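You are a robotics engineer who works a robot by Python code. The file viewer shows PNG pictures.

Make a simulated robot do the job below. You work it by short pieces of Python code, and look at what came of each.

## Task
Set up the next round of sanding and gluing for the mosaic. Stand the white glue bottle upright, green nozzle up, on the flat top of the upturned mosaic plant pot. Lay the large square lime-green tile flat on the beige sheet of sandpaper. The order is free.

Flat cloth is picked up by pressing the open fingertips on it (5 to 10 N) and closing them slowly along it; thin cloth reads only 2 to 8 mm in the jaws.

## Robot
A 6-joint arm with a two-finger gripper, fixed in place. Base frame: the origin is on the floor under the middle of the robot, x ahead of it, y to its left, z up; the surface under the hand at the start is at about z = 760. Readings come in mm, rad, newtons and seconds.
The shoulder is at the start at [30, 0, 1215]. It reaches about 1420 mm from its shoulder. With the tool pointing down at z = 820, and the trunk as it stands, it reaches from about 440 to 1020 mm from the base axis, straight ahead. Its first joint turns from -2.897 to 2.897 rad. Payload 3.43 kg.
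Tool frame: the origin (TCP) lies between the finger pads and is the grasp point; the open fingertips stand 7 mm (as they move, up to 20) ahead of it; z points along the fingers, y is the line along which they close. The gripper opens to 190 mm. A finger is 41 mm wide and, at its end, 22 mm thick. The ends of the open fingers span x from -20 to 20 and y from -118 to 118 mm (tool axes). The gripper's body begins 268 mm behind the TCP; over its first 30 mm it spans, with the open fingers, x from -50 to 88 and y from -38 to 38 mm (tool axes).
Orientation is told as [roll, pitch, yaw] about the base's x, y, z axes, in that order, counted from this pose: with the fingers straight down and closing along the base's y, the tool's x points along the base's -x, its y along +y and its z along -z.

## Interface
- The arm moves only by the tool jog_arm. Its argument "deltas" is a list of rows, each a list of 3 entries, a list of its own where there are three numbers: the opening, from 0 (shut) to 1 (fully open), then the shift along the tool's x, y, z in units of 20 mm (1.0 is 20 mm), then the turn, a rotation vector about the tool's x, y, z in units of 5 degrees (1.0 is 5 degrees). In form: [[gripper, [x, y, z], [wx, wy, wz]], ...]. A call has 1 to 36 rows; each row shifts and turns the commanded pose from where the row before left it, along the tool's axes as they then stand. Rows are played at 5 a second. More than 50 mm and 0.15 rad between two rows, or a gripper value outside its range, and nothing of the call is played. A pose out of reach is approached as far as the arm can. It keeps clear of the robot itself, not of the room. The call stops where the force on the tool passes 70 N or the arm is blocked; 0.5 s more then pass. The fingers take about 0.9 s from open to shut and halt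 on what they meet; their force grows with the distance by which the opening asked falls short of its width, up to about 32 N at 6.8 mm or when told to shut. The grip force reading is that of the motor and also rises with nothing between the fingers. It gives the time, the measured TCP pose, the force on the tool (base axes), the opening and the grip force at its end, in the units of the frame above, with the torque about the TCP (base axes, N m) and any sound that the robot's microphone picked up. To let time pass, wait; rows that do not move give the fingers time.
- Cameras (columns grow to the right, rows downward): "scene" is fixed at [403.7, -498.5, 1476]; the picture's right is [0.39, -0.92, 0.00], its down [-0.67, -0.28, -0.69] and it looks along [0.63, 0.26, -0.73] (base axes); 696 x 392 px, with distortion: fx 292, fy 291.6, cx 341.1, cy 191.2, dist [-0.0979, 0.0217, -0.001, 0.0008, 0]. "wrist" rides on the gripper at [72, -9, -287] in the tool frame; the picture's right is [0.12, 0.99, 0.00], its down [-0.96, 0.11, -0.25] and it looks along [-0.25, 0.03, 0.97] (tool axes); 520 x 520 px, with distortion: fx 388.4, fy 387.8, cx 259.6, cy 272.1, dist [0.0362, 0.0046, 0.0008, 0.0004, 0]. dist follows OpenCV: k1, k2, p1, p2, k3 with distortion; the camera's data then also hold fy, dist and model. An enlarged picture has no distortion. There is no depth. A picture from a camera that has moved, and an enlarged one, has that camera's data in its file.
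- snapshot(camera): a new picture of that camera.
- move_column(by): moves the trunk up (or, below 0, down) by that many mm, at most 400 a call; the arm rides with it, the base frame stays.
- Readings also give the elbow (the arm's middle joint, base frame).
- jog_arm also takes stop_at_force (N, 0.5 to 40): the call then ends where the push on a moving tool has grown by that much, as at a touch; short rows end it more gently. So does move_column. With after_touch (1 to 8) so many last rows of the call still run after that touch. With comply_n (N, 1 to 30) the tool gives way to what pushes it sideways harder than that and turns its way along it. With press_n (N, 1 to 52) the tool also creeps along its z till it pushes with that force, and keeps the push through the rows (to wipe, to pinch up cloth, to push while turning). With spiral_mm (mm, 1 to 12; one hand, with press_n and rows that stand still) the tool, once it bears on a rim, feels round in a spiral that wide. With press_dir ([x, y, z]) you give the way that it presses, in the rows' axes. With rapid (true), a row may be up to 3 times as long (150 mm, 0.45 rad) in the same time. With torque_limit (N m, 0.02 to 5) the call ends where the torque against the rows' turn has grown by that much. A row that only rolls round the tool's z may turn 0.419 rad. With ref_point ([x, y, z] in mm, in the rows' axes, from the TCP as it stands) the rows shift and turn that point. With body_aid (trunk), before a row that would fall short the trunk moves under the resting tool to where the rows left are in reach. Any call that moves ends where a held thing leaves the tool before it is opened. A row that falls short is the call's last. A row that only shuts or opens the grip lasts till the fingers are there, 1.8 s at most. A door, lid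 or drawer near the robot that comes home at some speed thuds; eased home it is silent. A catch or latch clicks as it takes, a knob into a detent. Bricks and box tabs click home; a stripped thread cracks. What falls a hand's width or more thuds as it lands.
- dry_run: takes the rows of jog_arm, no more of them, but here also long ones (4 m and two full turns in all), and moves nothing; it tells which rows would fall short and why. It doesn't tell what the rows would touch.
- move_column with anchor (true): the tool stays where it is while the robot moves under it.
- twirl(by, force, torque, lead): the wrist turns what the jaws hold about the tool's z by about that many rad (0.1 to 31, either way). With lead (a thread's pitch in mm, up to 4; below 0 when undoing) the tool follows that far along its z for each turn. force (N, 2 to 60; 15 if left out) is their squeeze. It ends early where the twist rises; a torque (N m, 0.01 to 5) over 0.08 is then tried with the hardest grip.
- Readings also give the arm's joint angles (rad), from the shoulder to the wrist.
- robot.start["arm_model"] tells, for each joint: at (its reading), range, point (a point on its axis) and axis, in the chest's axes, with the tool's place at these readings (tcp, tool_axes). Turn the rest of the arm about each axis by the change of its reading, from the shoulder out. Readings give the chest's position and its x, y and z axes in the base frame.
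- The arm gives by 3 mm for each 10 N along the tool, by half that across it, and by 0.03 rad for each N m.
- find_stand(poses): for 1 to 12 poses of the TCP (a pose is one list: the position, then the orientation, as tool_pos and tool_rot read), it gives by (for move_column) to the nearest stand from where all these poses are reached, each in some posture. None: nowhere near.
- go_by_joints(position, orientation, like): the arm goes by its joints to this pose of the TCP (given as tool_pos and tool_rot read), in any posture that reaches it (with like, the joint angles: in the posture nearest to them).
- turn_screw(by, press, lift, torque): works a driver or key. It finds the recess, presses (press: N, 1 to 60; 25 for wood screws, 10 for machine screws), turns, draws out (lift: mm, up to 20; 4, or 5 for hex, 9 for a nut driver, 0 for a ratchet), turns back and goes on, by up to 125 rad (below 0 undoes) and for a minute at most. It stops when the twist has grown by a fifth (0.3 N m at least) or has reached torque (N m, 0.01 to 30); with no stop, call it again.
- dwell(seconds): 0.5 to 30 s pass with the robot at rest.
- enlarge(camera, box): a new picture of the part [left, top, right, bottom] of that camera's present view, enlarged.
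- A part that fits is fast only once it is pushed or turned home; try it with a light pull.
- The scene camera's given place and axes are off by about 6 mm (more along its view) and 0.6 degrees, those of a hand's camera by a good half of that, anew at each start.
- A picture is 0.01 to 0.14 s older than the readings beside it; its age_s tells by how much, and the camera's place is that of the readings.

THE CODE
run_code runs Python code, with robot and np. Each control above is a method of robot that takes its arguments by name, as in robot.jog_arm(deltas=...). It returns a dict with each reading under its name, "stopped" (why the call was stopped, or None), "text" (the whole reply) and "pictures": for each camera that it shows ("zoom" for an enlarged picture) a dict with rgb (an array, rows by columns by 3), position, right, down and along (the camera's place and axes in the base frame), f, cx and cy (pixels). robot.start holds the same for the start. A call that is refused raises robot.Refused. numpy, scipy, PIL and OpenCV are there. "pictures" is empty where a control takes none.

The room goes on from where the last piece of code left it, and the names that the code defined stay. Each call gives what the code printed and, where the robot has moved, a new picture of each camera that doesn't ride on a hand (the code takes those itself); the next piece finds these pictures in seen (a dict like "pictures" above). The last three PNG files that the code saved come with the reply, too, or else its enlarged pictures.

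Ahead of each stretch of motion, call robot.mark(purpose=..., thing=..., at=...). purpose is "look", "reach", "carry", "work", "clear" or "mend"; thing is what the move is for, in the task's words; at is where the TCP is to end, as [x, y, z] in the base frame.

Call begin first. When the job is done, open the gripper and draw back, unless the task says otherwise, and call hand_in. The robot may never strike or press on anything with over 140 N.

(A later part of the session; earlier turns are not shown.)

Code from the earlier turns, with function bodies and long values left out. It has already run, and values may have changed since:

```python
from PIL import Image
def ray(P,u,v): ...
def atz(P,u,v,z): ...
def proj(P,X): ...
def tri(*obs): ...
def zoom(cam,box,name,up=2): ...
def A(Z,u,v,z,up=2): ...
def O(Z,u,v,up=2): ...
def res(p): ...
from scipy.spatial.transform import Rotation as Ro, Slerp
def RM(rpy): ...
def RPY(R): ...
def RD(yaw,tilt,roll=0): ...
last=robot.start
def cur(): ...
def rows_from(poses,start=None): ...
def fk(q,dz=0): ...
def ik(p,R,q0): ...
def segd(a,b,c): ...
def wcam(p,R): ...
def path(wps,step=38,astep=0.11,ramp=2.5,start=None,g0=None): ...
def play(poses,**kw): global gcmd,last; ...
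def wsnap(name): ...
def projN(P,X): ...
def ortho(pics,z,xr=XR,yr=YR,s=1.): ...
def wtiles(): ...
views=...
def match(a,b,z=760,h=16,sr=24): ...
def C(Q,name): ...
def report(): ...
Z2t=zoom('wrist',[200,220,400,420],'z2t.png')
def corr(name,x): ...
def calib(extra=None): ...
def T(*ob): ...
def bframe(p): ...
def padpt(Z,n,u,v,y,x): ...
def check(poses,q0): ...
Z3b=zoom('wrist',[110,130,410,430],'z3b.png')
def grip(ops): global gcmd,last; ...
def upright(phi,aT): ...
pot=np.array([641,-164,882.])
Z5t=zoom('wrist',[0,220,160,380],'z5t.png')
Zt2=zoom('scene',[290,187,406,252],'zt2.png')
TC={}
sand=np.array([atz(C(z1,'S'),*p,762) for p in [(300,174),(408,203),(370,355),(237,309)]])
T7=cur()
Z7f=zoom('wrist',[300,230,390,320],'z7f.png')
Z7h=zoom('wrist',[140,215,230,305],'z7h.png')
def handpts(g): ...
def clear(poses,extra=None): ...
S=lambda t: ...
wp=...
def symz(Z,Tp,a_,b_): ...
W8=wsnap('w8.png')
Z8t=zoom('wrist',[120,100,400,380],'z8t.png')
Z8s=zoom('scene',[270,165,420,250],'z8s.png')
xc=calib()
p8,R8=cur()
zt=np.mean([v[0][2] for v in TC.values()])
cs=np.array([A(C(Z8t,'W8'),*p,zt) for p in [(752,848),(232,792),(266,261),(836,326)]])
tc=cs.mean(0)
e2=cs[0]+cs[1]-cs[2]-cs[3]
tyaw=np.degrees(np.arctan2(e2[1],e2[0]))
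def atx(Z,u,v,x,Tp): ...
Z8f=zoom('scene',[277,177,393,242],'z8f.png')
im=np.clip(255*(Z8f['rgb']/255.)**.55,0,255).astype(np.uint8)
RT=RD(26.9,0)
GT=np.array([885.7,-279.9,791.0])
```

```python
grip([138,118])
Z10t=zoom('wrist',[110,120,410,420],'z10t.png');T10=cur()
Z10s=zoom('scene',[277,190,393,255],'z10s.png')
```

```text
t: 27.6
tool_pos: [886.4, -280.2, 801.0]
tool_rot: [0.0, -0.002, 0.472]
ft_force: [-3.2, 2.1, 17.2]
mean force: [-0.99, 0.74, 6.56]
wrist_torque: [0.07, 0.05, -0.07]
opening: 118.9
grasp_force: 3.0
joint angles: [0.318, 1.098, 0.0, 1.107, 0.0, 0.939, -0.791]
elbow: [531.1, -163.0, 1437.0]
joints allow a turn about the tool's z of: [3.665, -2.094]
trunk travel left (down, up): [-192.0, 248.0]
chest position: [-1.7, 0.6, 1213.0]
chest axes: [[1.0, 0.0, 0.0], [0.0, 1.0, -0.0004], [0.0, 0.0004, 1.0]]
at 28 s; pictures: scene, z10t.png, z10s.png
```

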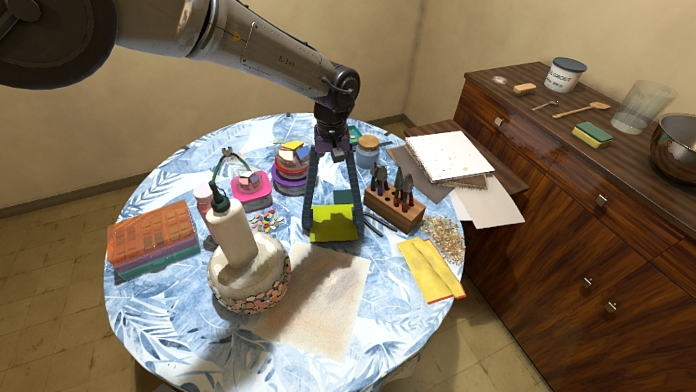

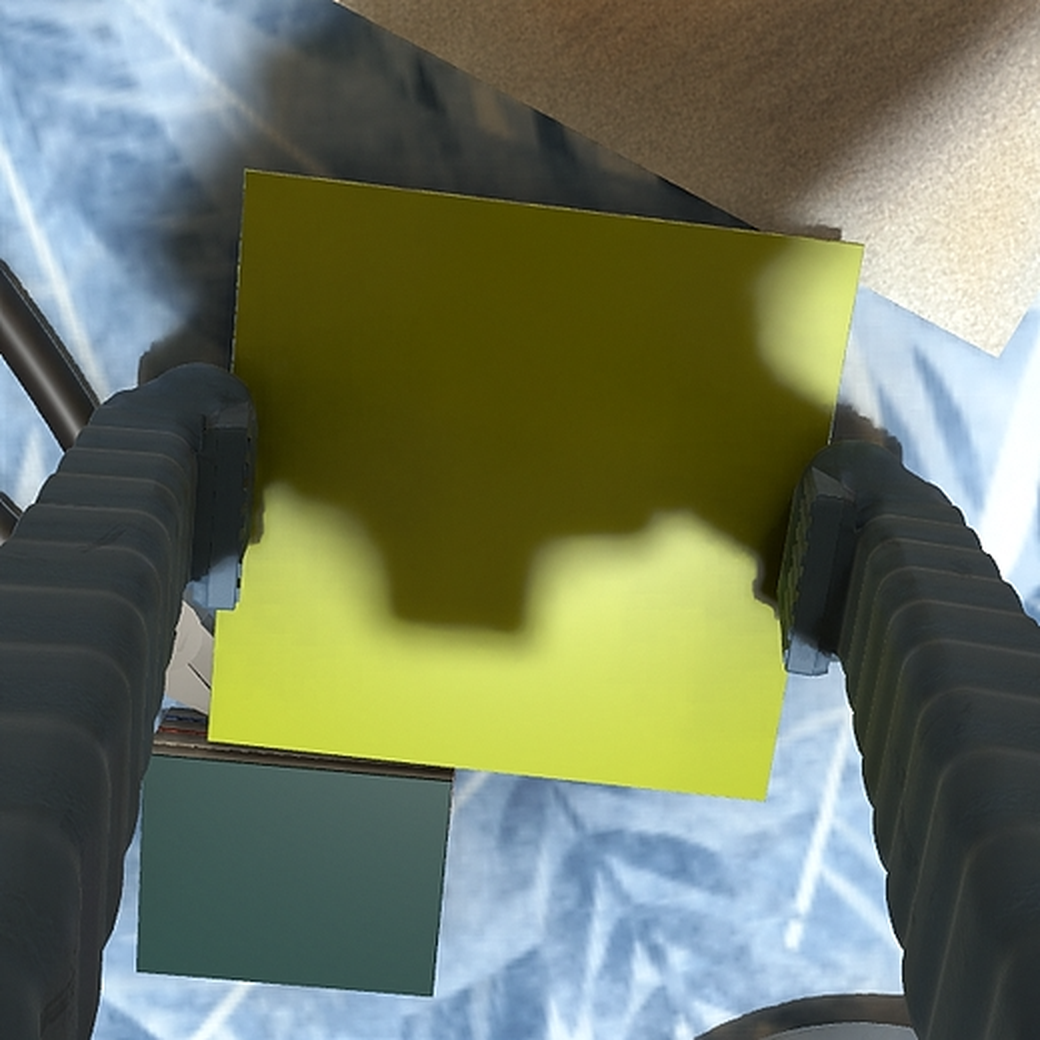

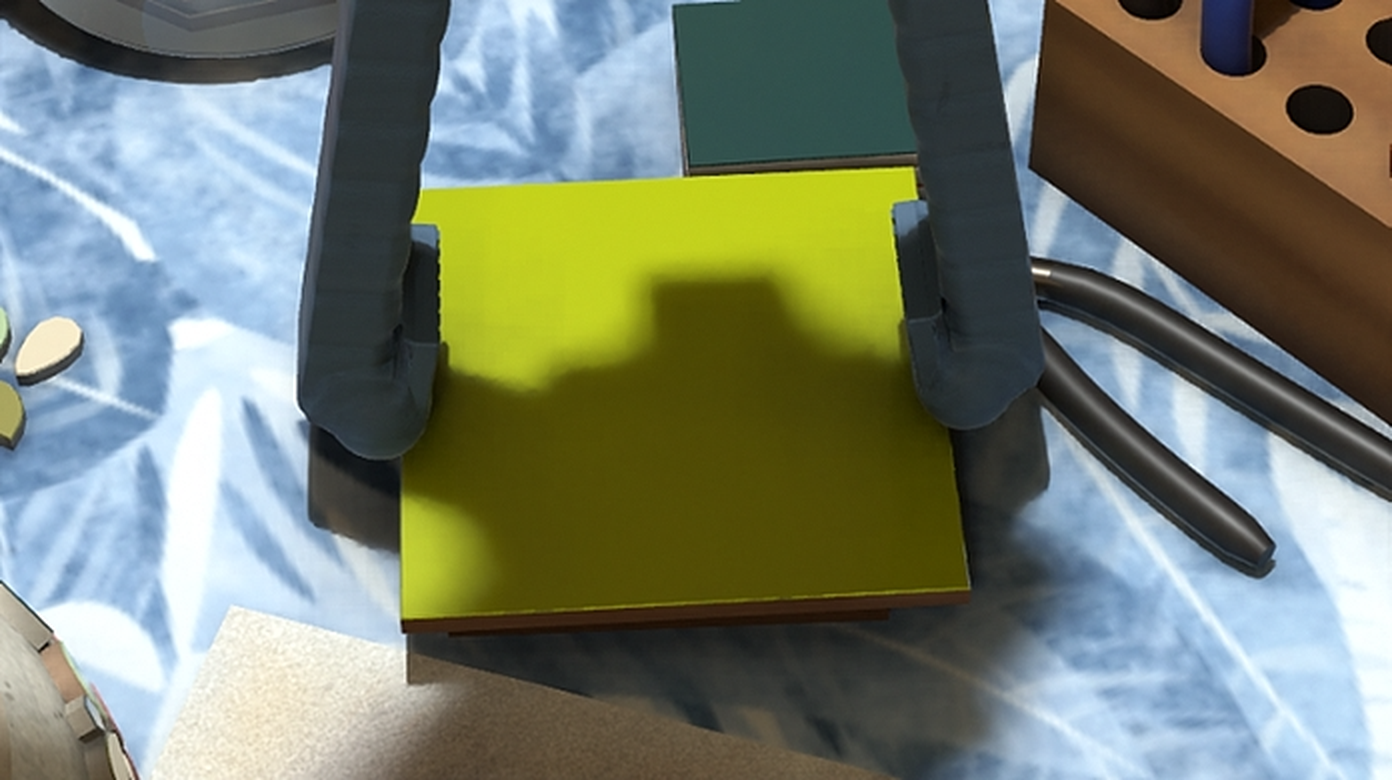

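```python
robot.mark(purpose='mend',thing='large square lime-green tile',at=[884,-282,783.7])
grip([130,146])
p11,R11=cur()
Z11t=zoom('wrist',[110,120,410,420],'z11t.png');T11=cur()
Z11s=zoom('scene',[277,190,393,255],'z11s.png')
RTf=RD(27,0)
for uv in [(820,293),(850,340),(880,385),(930,440),(990,495),(1050,548)]:
    X=A(C(Zt2,'S'),*uv,768);print(X,RTf.T@(X-tc))
for uv in [(185,692),(150,605),(135,545),(75,430)]:
    X=A(C(Z8t,'W8'),*uv,768);print(X,RTf.T@(X-tc))
print(np.linalg.norm(A(C(Z8t,'W8'),20,400,768)-A(C(Z8t,'W8'),58,375,768)))
```

```text
t: 29.5
tool_pos: [886.8, -281.7, 801.2]
tool_rot: [0.003, 0.006, 0.471]
ft_force: [0.0, 0.1, 0.1]
mean force: [0.36, -0.23, 0.27]
wrist_torque: [0.02, 0.0, 0.0]
opening: 145.3
grasp_force: 0.0
joint angles: [0.318, 1.1, 0.0, 1.098, 0.0, 0.949, -0.789]
elbow: [530.4, -166.2, 1432.4]
joints allow a turn about the tool's z of: [3.665, -2.094]
trunk travel left (down, up): [-192.0, 248.0]
chest position: [1.0, 0.2, 1212.9]
chest axes: [[1.0, 0.0, -0.001], [0.0, 1.0, 0.0], [0.001, 0.0, 1.0]]
[ 968.776 -333.093  768.   ] [-49.585 -85.153  18.723]
[ 956.949 -345.922  768.   ] [-33.222 -91.214  18.723]
[ 946.016 -358.23   768.   ] [-17.893 -97.217  18.723]
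[ 934.337 -376.043  768.   ] [   0.599 -107.786   18.723]
[ 923.972 -395.708  768.   ] [  18.763 -120.603   18.723]
[ 914.455 -414.675  768.   ] [  35.853 -133.181   18.723]
[ 966.434 -334.189  768.   ] [-47.    -85.066  18.723]
[ 950.82  -353.795  768.   ] [-24.187 -95.447  18.723]
[ 939.025 -364.983  768.   ] [  -8.598 -100.06    18.723]
[ 921.473 -392.434  768.   ] [  19.503 -116.551   18.723]
11.906459781355144
at 30 s; pictures: scene, z11t.png, z11s.png
```

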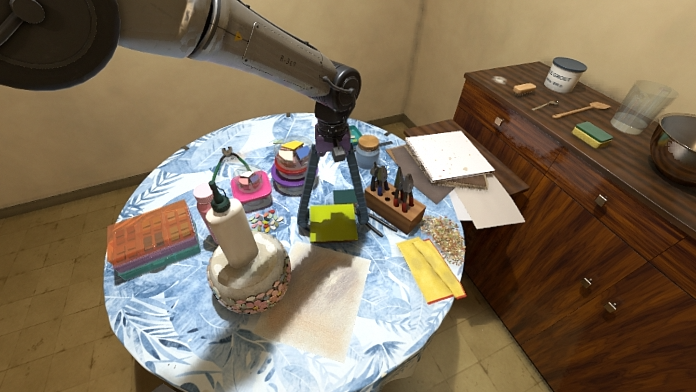

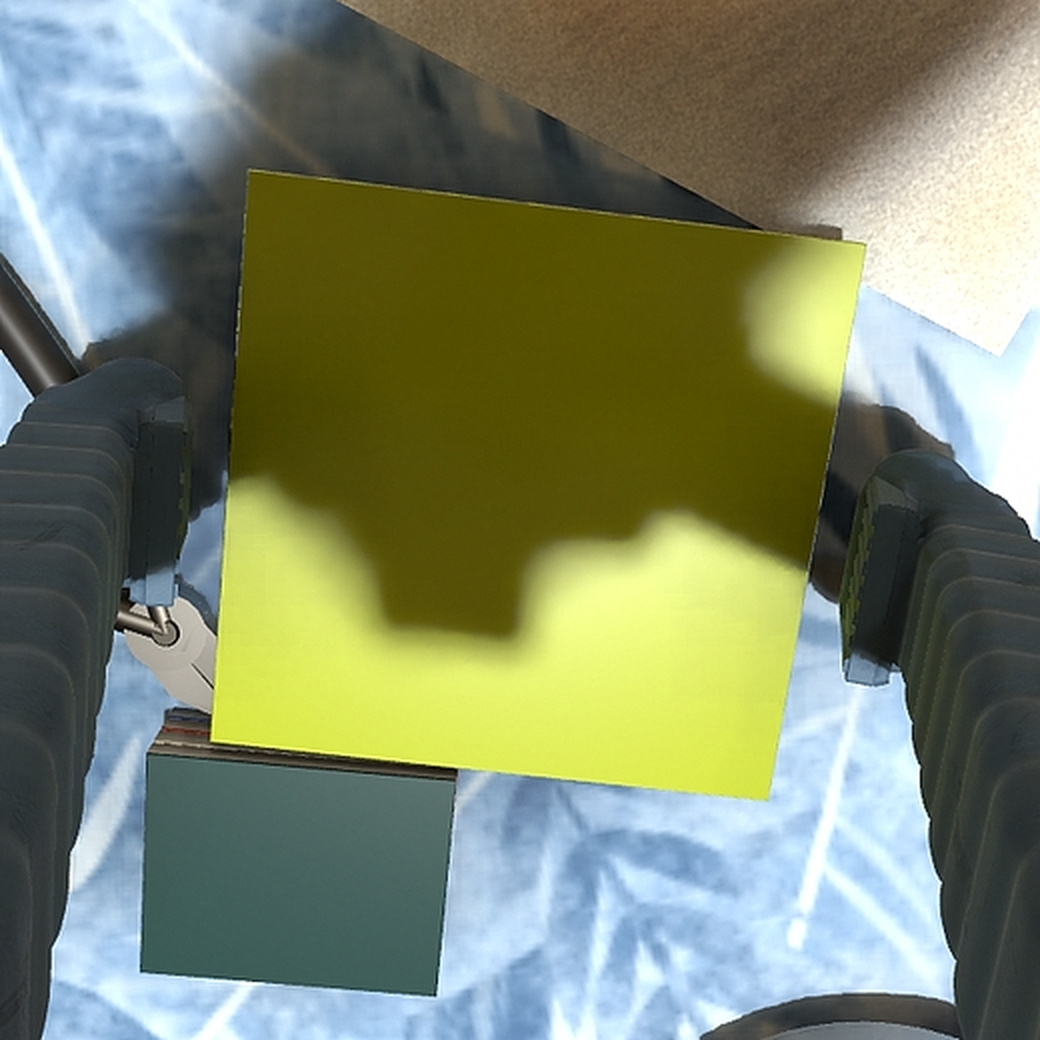

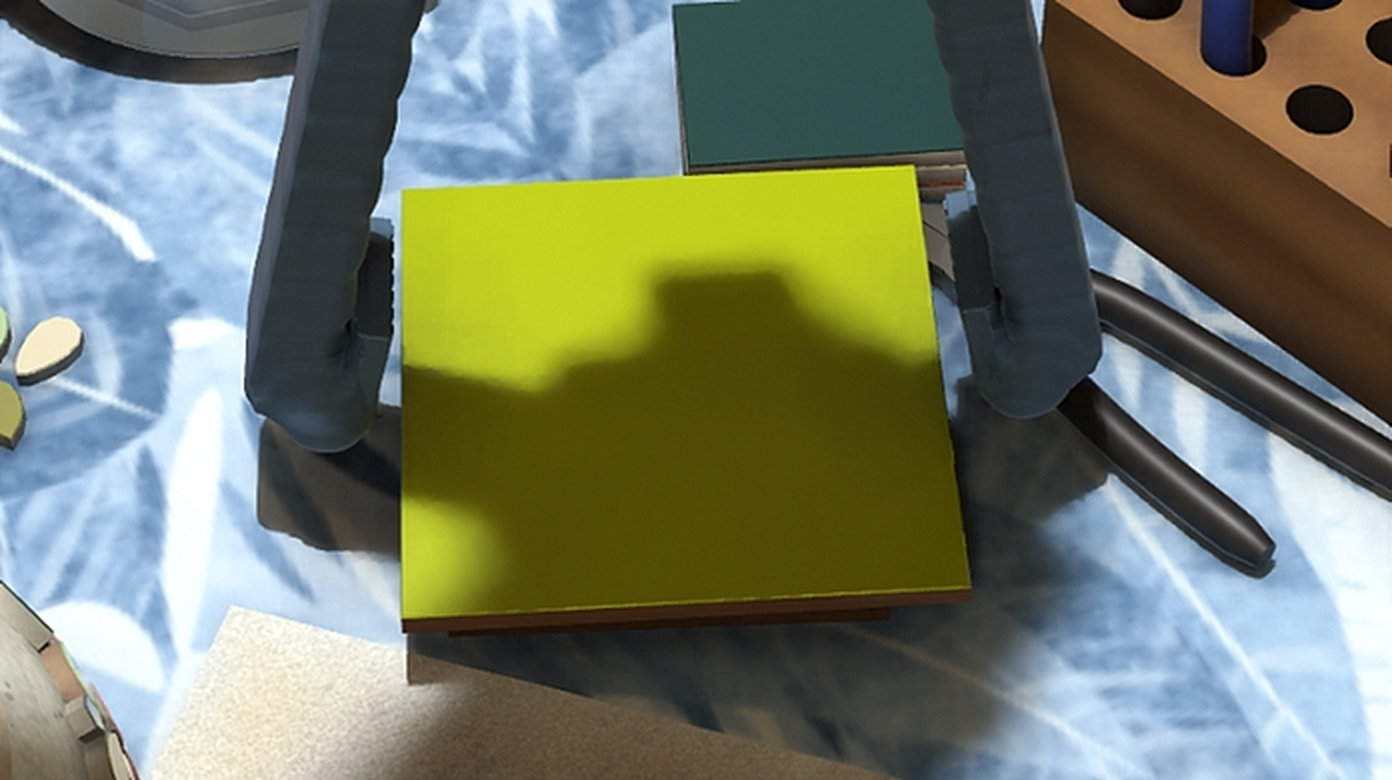

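```python
GT=np.array([884.8,-282.3,783.5])
robot.mark(purpose='mend',thing='large square lime-green tile',at=GT.tolist())
play(path([(GT,RT,146)],step=5,ramp=1.5),stop_at_force=5)
Z12t=zoom('wrist',[110,120,410,420],'z12t.png');T12=cur()
Z12s=zoom('scene',[277,190,393,255],'z12s.png')
```

```text
t: 31.1
tool_pos: [886.0, -281.3, 780.1]
tool_rot: [-0.006, -0.001, 0.471]
ft_force: [-0.4, -0.5, -0.9]
wrist_torque: [-0.03, 0.0, 0.02]
opening: 145.3
grasp_force: 0.1
joint angles: [0.316, 1.112, 0.0, 1.124, -0.003, 0.899, -0.785]
elbow: [532.6, -164.5, 1430.3]
joints allow a turn about the tool's z of: [3.665, -2.094]
trunk travel left (down, up): [-192.0, 248.0]
chest position: [1.2, 0.1, 1212.9]
chest axes: [[1.0, 0.0, -0.0012], [0.0, 1.0, 0.0001], [0.0012, -0.0001, 1.0]]
stopped in row 5: the force on the tool changed by as much as was asked; the commanded pose now lies on the row's line, as far along as the tool got
at 31 s; pictures: scene, z12t.png, z12s.png
```

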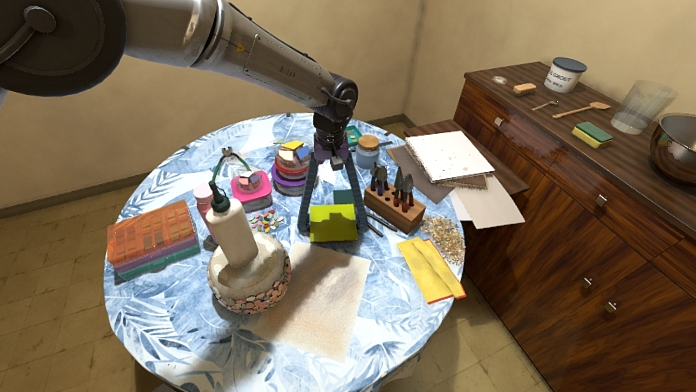

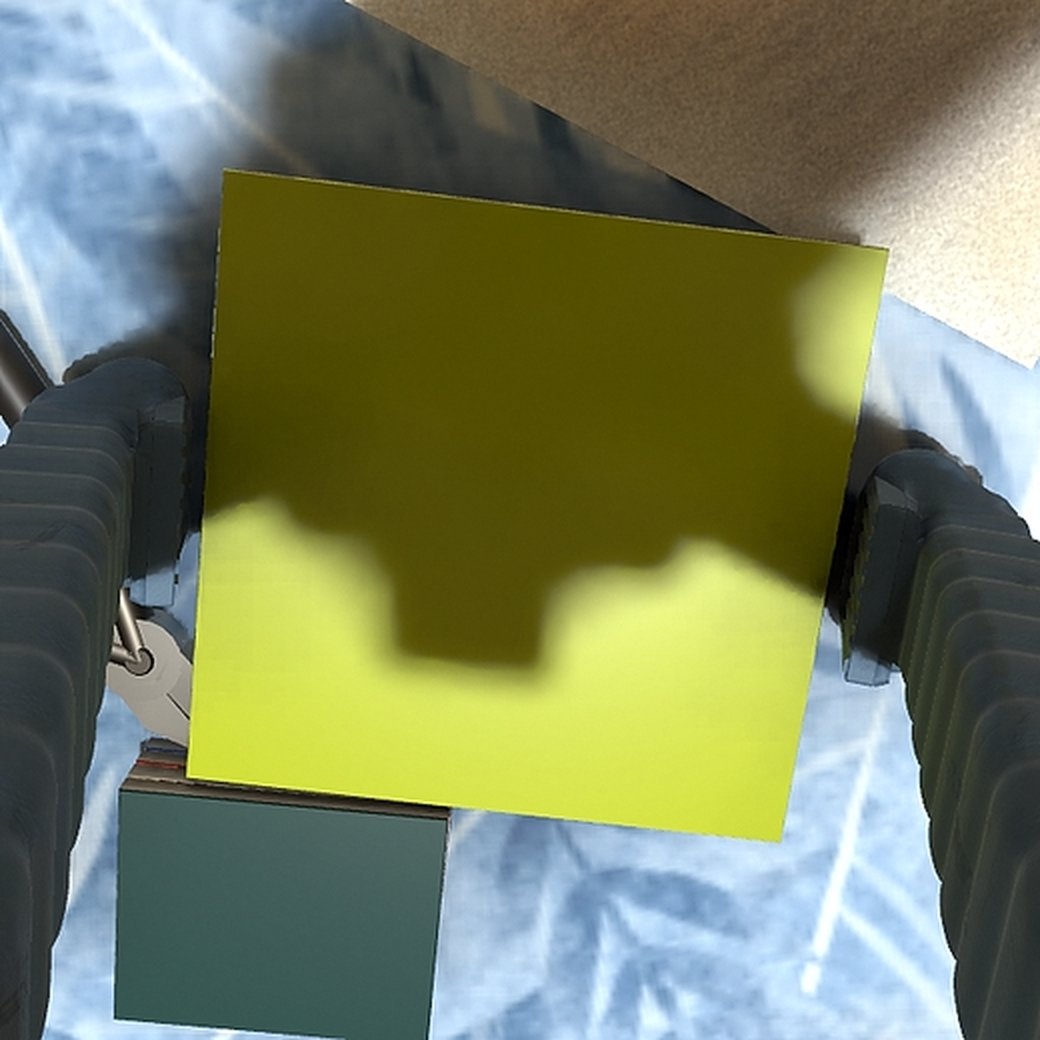

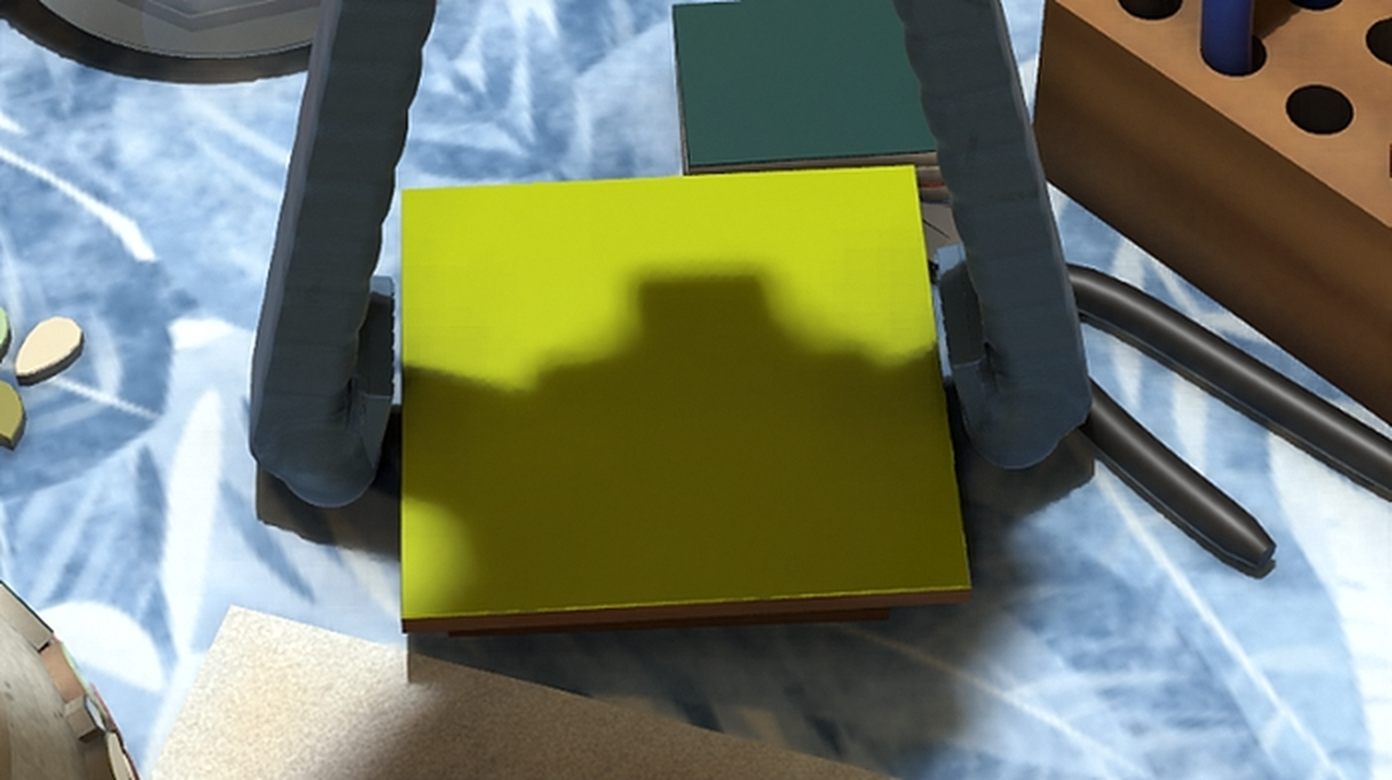

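```python
robot.mark(purpose='mend',thing='large square lime-green tile',at=[886,-281.3,783])
p,R=cur()
play([(p+[0,0,1.5],R,146),(p+[0,0,3],R,140)])
if 780<last['tool_pos'][2]<784.5:
    grip([131.5,131.5])
Z13t=zoom('wrist',[110,120,410,420],'z13t.png');T13=cur()
Z13s=zoom('scene',[277,190,393,255],'z13s.png')
```

```text
t: 31.9
tool_pos: [885.7, -280.2, 783.2]
tool_rot: [-0.006, -0.001, 0.471]
ft_force: [0.1, -1.0, -0.5]
wrist_torque: [0.01, 0.0, 0.0]
opening: 139.4
grasp_force: 0.0
joint angles: [0.316, 1.108, 0.0, 1.124, -0.003, 0.904, -0.785]
elbow: [530.2, -164.8, 1427.0]
joints allow a turn about the tool's z of: [3.665, -2.094]
trunk travel left (down, up): [-192.0, 248.0]
chest position: [1.1, 0.2, 1212.9]
chest axes: [[1.0, 0.0, -0.0012], [0.0, 1.0, 0.0], [0.0012, 0.0, 1.0]]
t: 32.7
tool_pos: [885.6, -280.7, 783.4]
tool_rot: [-0.006, 0.0, 0.473]
ft_force: [-0.1, 0.3, 0.4]
mean force: [0.12, 0.4, 0.27]
wrist_torque: [-0.01, -0.06, 0.06]
opening: 135.9
grasp_force: 19.0
joint angles: [0.316, 1.108, 0.0, 1.124, -0.003, 0.904, -0.787]
elbow: [530.2, -164.8, 1427.0]
joints allow a turn about the tool's z of: [3.665, -2.094]
trunk travel left (down, up): [-192.0, 248.0]
chest position: [1.2, 0.2, 1212.9]
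chest axes: [[1.0, 0.0, -0.0012], [0.0, 1.0, 0.0], [0.0012, 0.0, 1.0]]
at 33 s; pictures: scene, z13t.png, z13s.png
```

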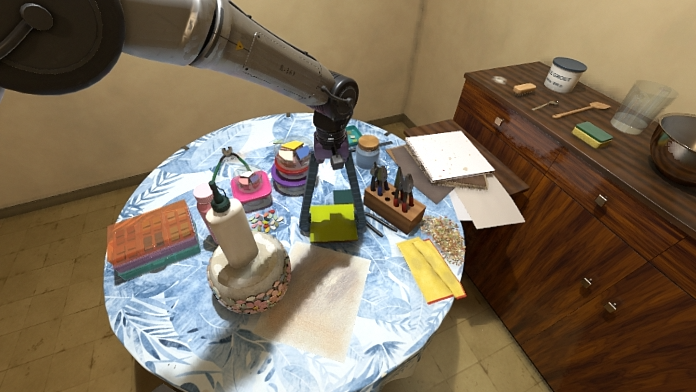

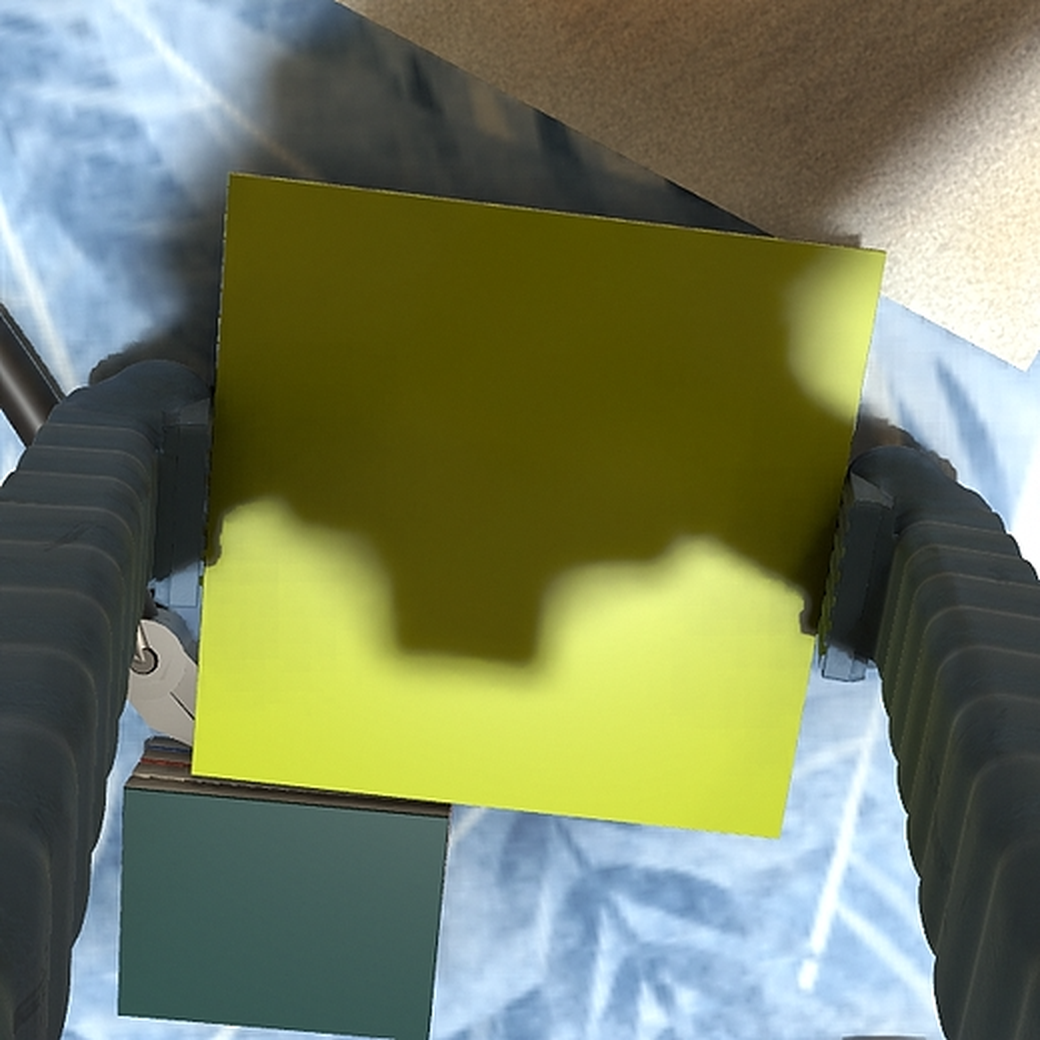

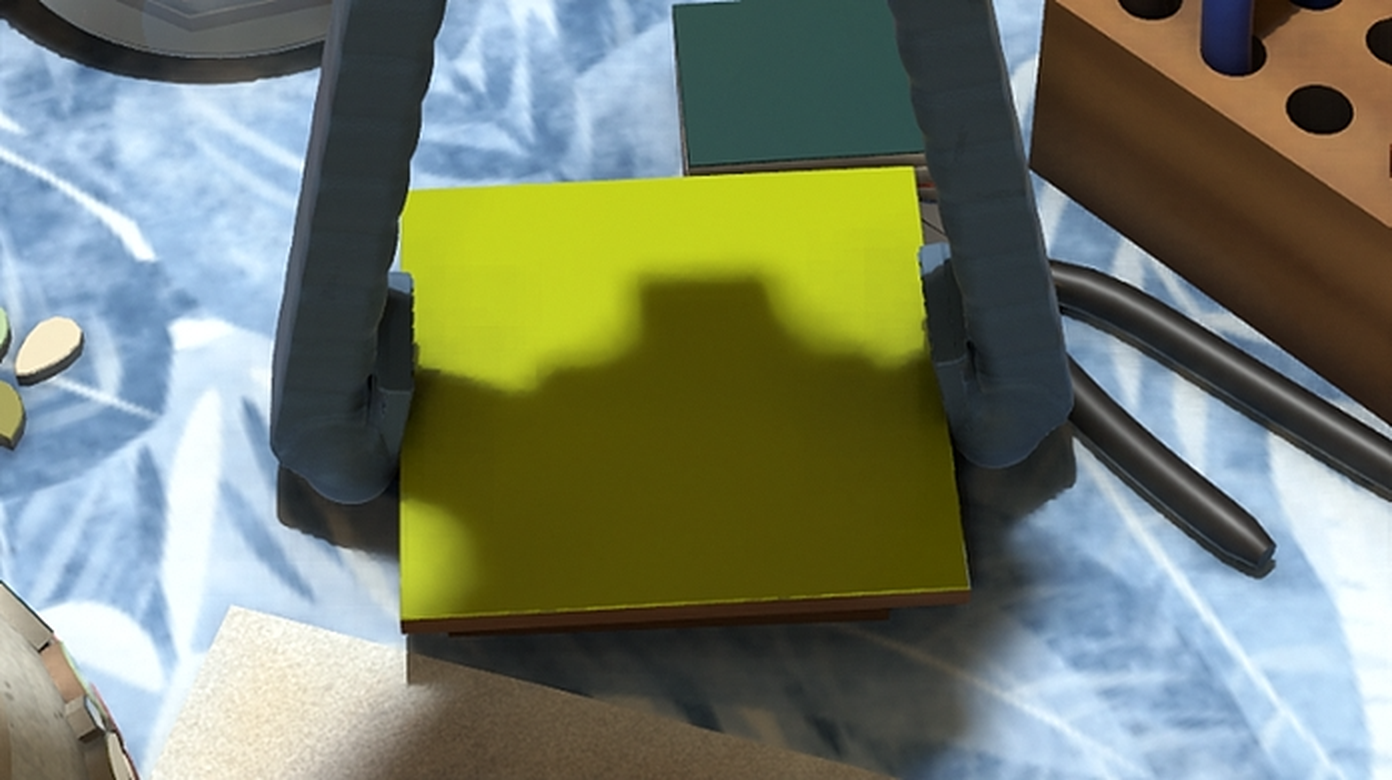

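```python
p13,R13=cur();g=131.5
sc=sand.mean(0);ex=sand[0]+sand[1]-sand[2]-sand[3];ex/=np.linalg.norm(ex);ey=np.array([-ex[1],ex[0],0]);syaw=np.degrees(np.arctan2(ex[1],ex[0]))
PT=sc+36*ex-28*ey;print(PT,syaw)
Rz=lambda d:Ro.from_euler('z',d,degrees=True).as_matrix()@R13
dy=syaw+90-27.1
tilepts=np.array([[x,y,0] for x in np.linspace(-67,67,15) for y in np.linspace(-68,68,15)])
up=p13+[0,0,24]
wp=[([835,-318,812],Rz(dy*.33),g),([770,-348,808],Rz(dy*.8),g),([PT[0],PT[1],792],Rz(dy),g)]
poses=path(wp,step=22,astep=.11,ramp=3,start=(up,R13));clear(poses,tilepts)
r=robot.dry_run(deltas=rows_from([(up,R13,g)]+poses));print(len(poses),r['text'])
Xall=np.concatenate([p+np.r_[handpts(136),tilepts]@R.T for p,R,_ in poses]);dmin=np.linalg.norm(Xall[Xall[:,2]<890][:,:2]-pot[:2],axis=1).min();print(dmin)
if dmin>124 and 'every row' in r['text']:
    robot.mark(purpose='carry',thing='large square lime-green tile',at=[PT[0],PT[1],776])
    play(path([(up,R13,g)],step=10,ramp=1.5))
    if last['stopped'] is None and last['opening']>135 and last['grasp_force']>14:
        play(path(wp,step=22,astep=.11,ramp=3))
    W14=wsnap('w14.png');T14=cur()
    Z14t=zoom('wrist',[110,120,410,420],'z14t.png')
    Z14s=zoom('scene',[190,195,490,365],'z14s.png')
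```

```text
[ 712.011 -352.166  762.   ] 6.797565613606712
{'glue': (87, 11), 'nozzle': (105, 11), 'pot': (13, 11), 'pink': (185, 0), 'stack': (94, 0), 'pinkbox': (122, 0), 'block': (28, 0), 'block2': (55, 1), 'boxes': (272, 0)}
15 every row is in reach
124.92342882665626
t: 33.9
tool_pos: [885.0, -281.3, 806.9]
tool_rot: [-0.004, 0.001, 0.472]
ft_force: [0.4, 0.0, -2.9]
wrist_torque: [0.02, 0.03, -0.01]
opening: 135.9
grasp_force: 18.7
joint angles: [0.316, 1.08, 0.0, 1.126, -0.003, 0.932, -0.785]
elbow: [528.7, -163.5, 1441.3]
joints allow a turn about the tool's z of: [3.665, -2.094]
trunk travel left (down, up): [-192.0, 248.0]
chest position: [1.3, 0.1, 1212.9]
chest axes: [[1.0, 0.0, -0.0013], [0.0, 1.0, 0.0001], [0.0013, -0.0001, 1.0]]
t: 37.4
tool_pos: [712.2, -352.3, 790.2]
tool_rot: [-0.006, 0.0, 1.691]
ft_force: [0.0, 0.1, -2.8]
wrist_torque: [0.01, 0.04, 0.04]
opening: 135.9
grasp_force: 18.2
joint angles: [0.478, 0.908, 0.0, 1.611, 0.003, 0.616, -2.173]
elbow: [453.3, -216.7, 1529.8]
joints allow a turn about the tool's z of: [5.061, -0.698]
trunk travel left (down, up): [-192.0, 248.0]
chest position: [1.2, 0.1, 1212.9]
chest axes: [[1.0, 0.0, -0.0012], [0.0, 1.0, 0.0001], [0.0012, -0.0001, 1.0]]
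at 37 s; pictures: scene, w14.png, z14t.png, z14s.png
```

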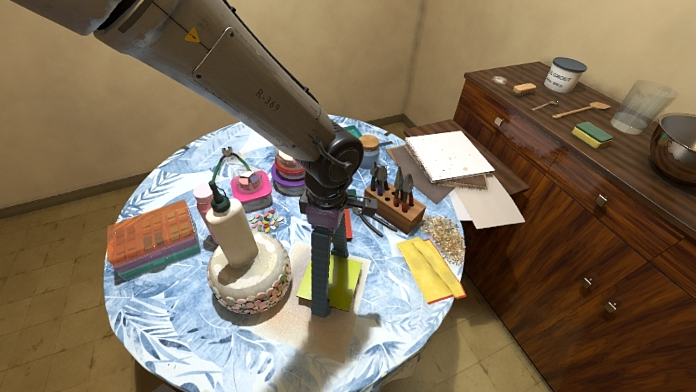

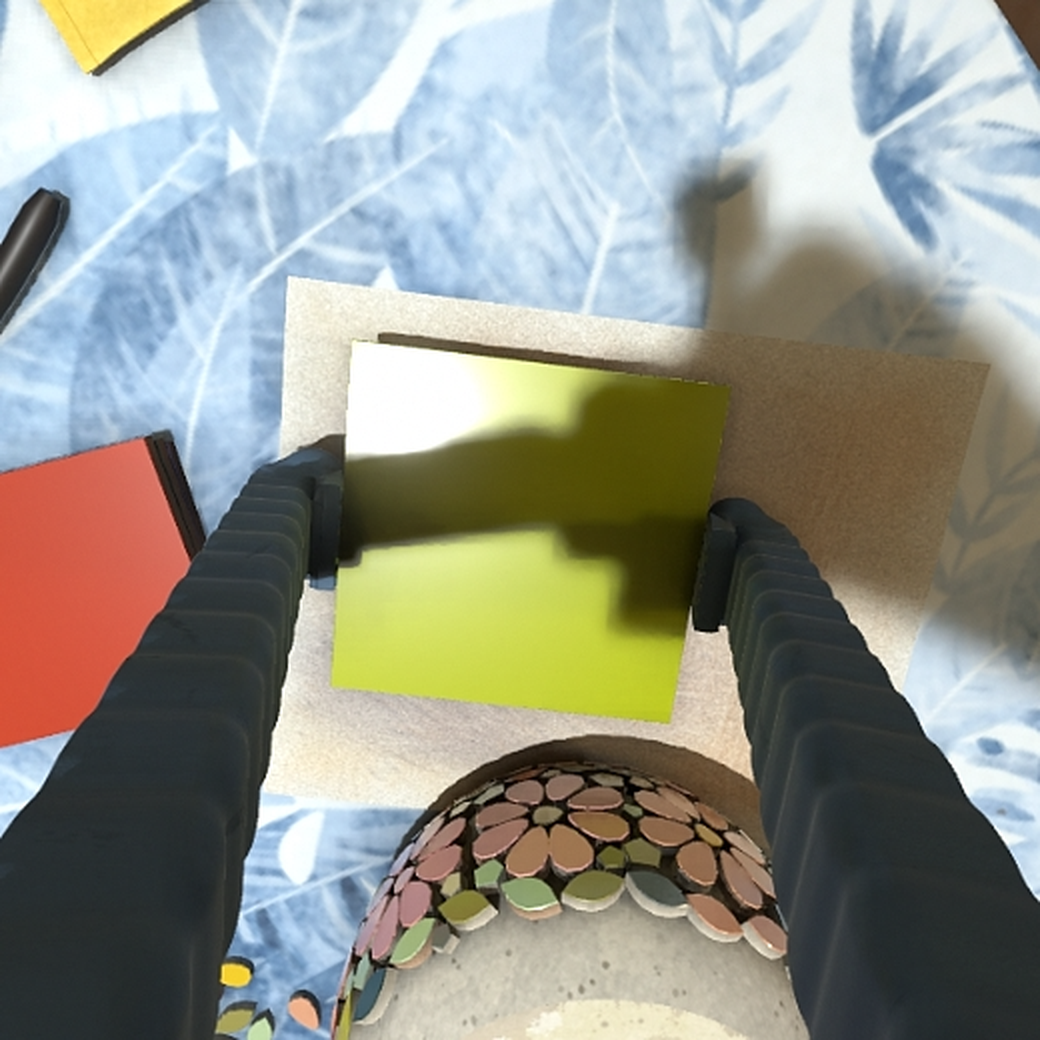

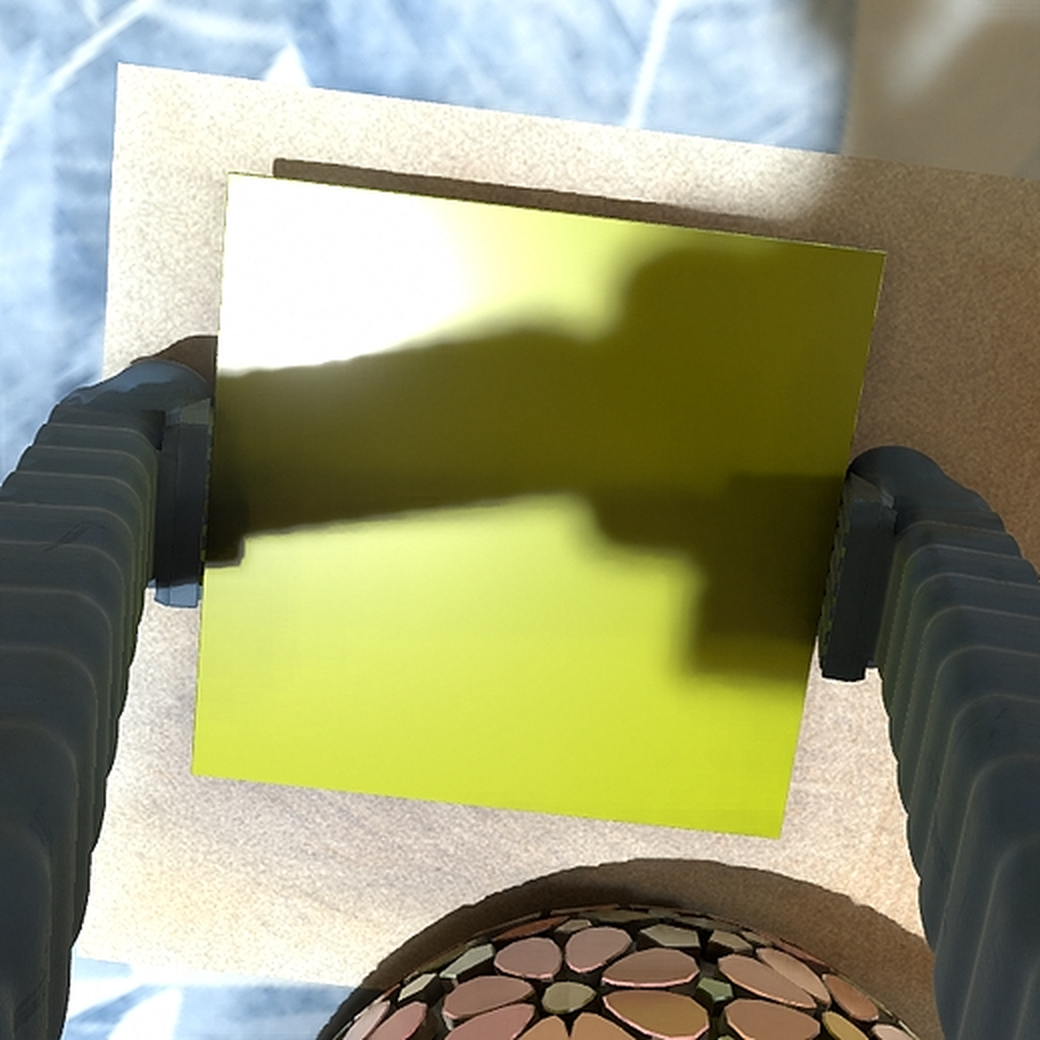

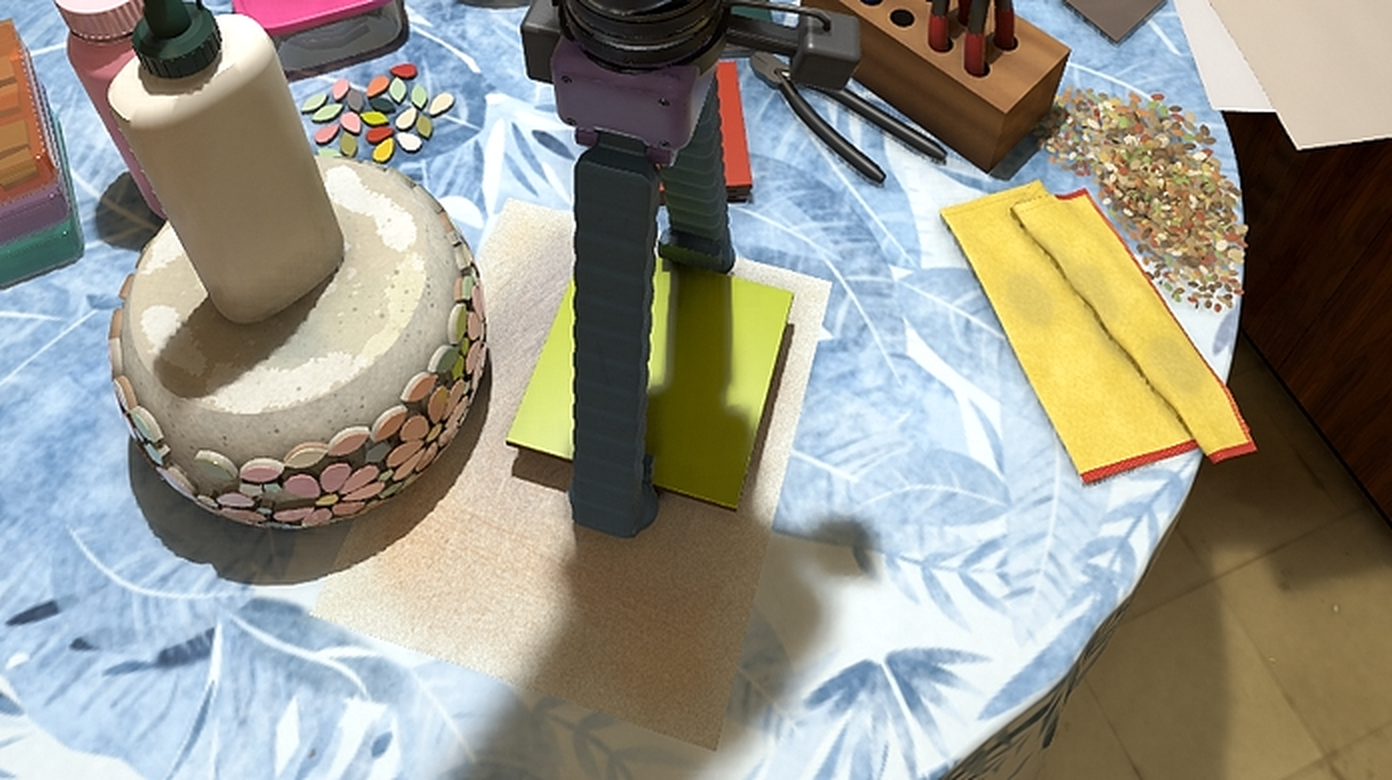

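```python
p,R=cur();Rl=RD(syaw+90,0);sl=Slerp([0,1],Ro.from_matrix([R,Rl]))
poses=[(p-[0,0,dz],sl(min(1,dz/10)*.6).as_matrix(),g) for dz in [3,7,10,12,13.2,14.4,15.6,16.8,18,19.2]]
robot.mark(purpose='carry',thing='large square lime-green tile',at=[PT[0],PT[1],775.5])
play(poses,stop_at_force=3)
Z15t=zoom('wrist',[110,120,410,420],'z15t.png')
Z15s=zoom('scene',[260,250,400,329],'z15s.png')
```

```text
t: 39.6
tool_pos: [712.0, -352.6, 776.6]
tool_rot: [-0.003, 0.001, 1.689]
ft_force: [0.2, 0.2, -1.2]
wrist_torque: [-0.01, 0.01, -0.03]
opening: 135.9
grasp_force: 18.7
joint angles: [0.478, 0.927, 0.0, 1.607, 0.003, 0.602, -2.169]
elbow: [459.0, -222.5, 1521.3]
joints allow a turn about the tool's z of: [5.061, -0.698]
trunk travel left (down, up): [-192.0, 248.0]
chest position: [1.0, 0.1, 1212.9]
chest axes: [[1.0, 0.0, -0.0011], [0.0, 1.0, 0.0001], [0.0011, -0.0001, 1.0]]
stopped in row 8: the force on the tool changed by as much as was asked; the commanded pose now lies on the row's line, as far along as the tool got
at 40 s; pictures: scene, z15t.png, z15s.png
```

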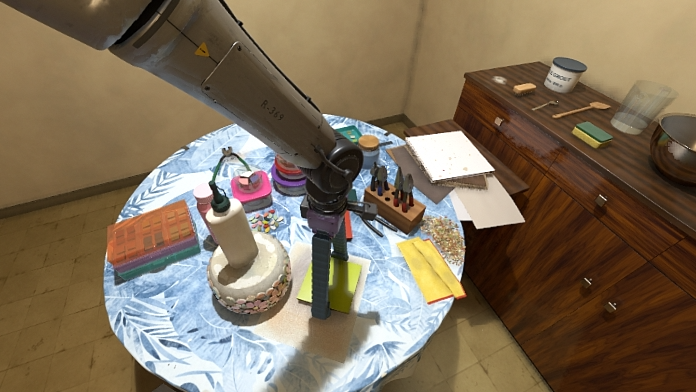

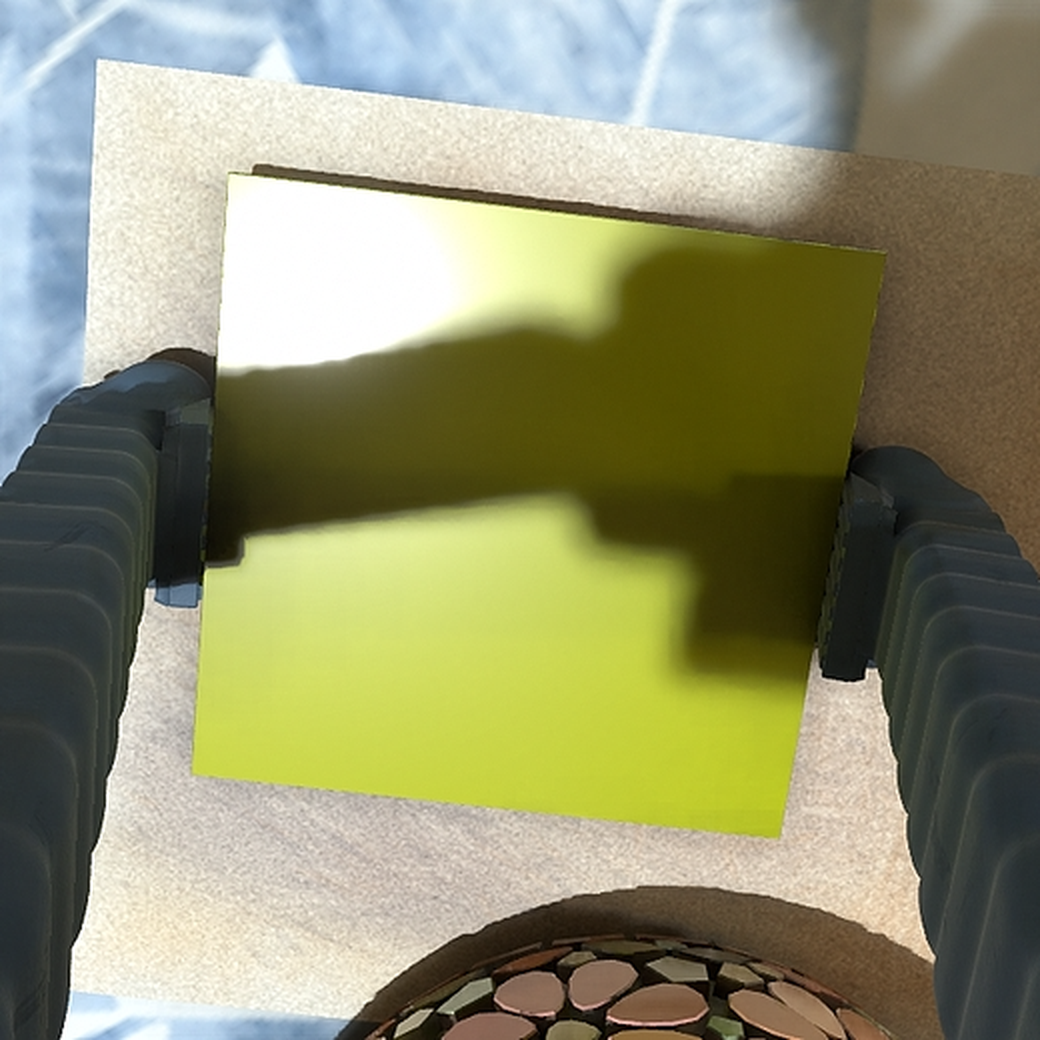

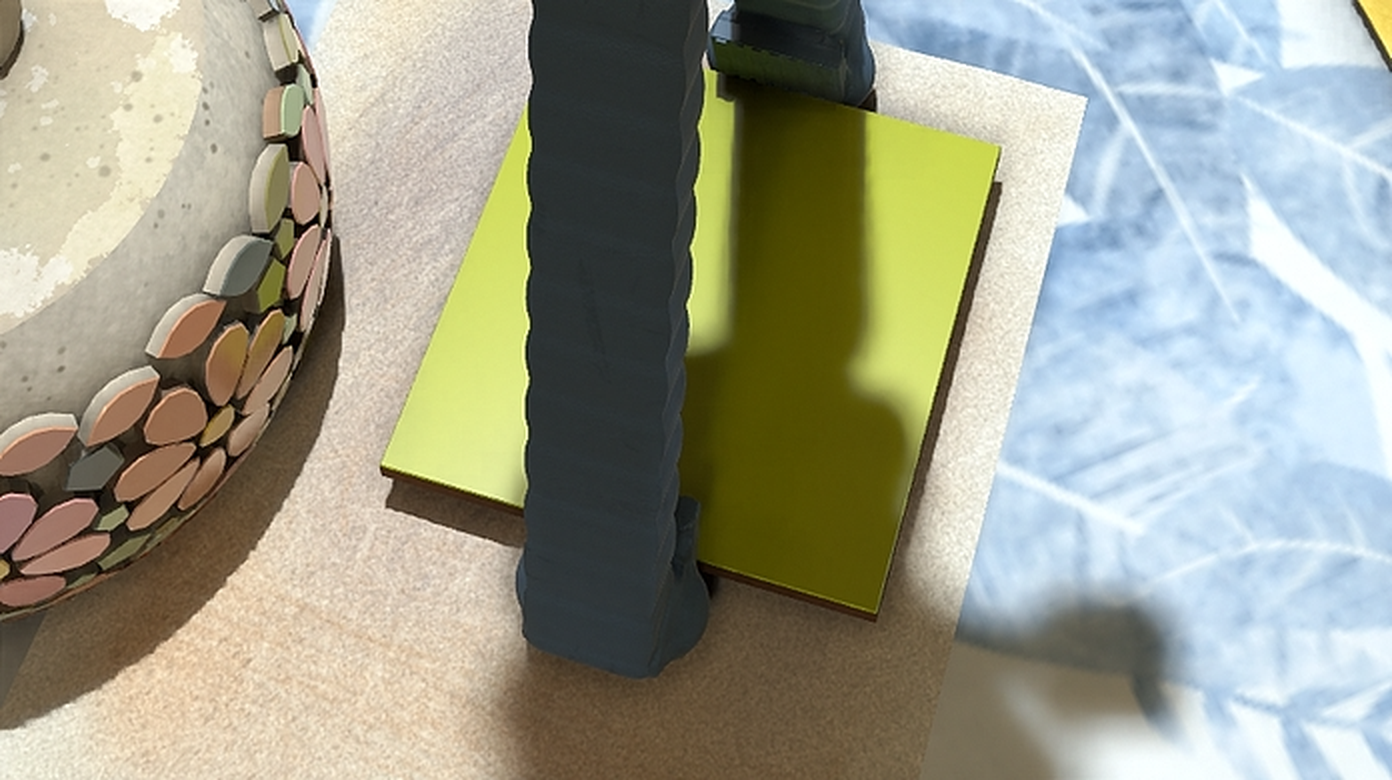

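```python
end=np.array([735,-385,950.])
robot.mark(purpose='clear',thing='large square lime-green tile',at=end.tolist())
grip([135,138.5,150])
Z16t=zoom('wrist',[110,120,410,420],'z16t.png')
p,R=cur()
if last['opening']>145:
    play(path([(p+[0,0,45],R,160),(end,R,175)],step=34))
W17=wsnap('w17.png')
Z17s=zoom('scene',[180,120,480,380],'z17s.png')
```

```text
t: 40.7
tool_pos: [712.5, -352.4, 776.8]
tool_rot: [-0.007, -0.002, 1.686]
ft_force: [-0.5, 0.1, 0.4]
mean force: [0.1, -0.09, -0.44]
wrist_torque: [-0.01, -0.03, -0.02]
opening: 150.7
grasp_force: 0.0
joint angles: [0.48, 0.927, 0.0, 1.607, 0.01, 0.6, -2.175]
elbow: [457.7, -223.1, 1517.0]
joints allow a turn about the tool's z of: [5.061, -0.698]
trunk travel left (down, up): [-192.0, 248.0]
chest position: [1.0, -0.0, 1212.9]
chest axes: [[1.0, 0.0, -0.0011], [0.0, 1.0, 0.0001], [0.0011, -0.0001, 1.0]]
t: 42.7
tool_pos: [734.2, -384.0, 948.1]
tool_rot: [-0.007, -0.003, 1.686]
ft_force: [-0.4, 0.2, -0.5]
wrist_torque: [0.02, 0.02, -0.02]
opening: 173.7
grasp_force: 0.0
joint angles: [0.504, 0.775, 0.0, 1.447, 0.009, 0.915, -2.197]
elbow: [405.6, -211.1, 1589.3]
joints allow a turn about the tool's z of: [5.061, -0.698]
trunk travel left (down, up): [-192.0, 248.0]
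chest position: [0.8, 0.1, 1212.9]
chest axes: [[1.0, 0.0, -0.0009], [0.0, 1.0, 0.0001], [0.0009, -0.0001, 1.0]]
at 43 s; pictures: scene, z16t.png, w17.png, z17s.png
```

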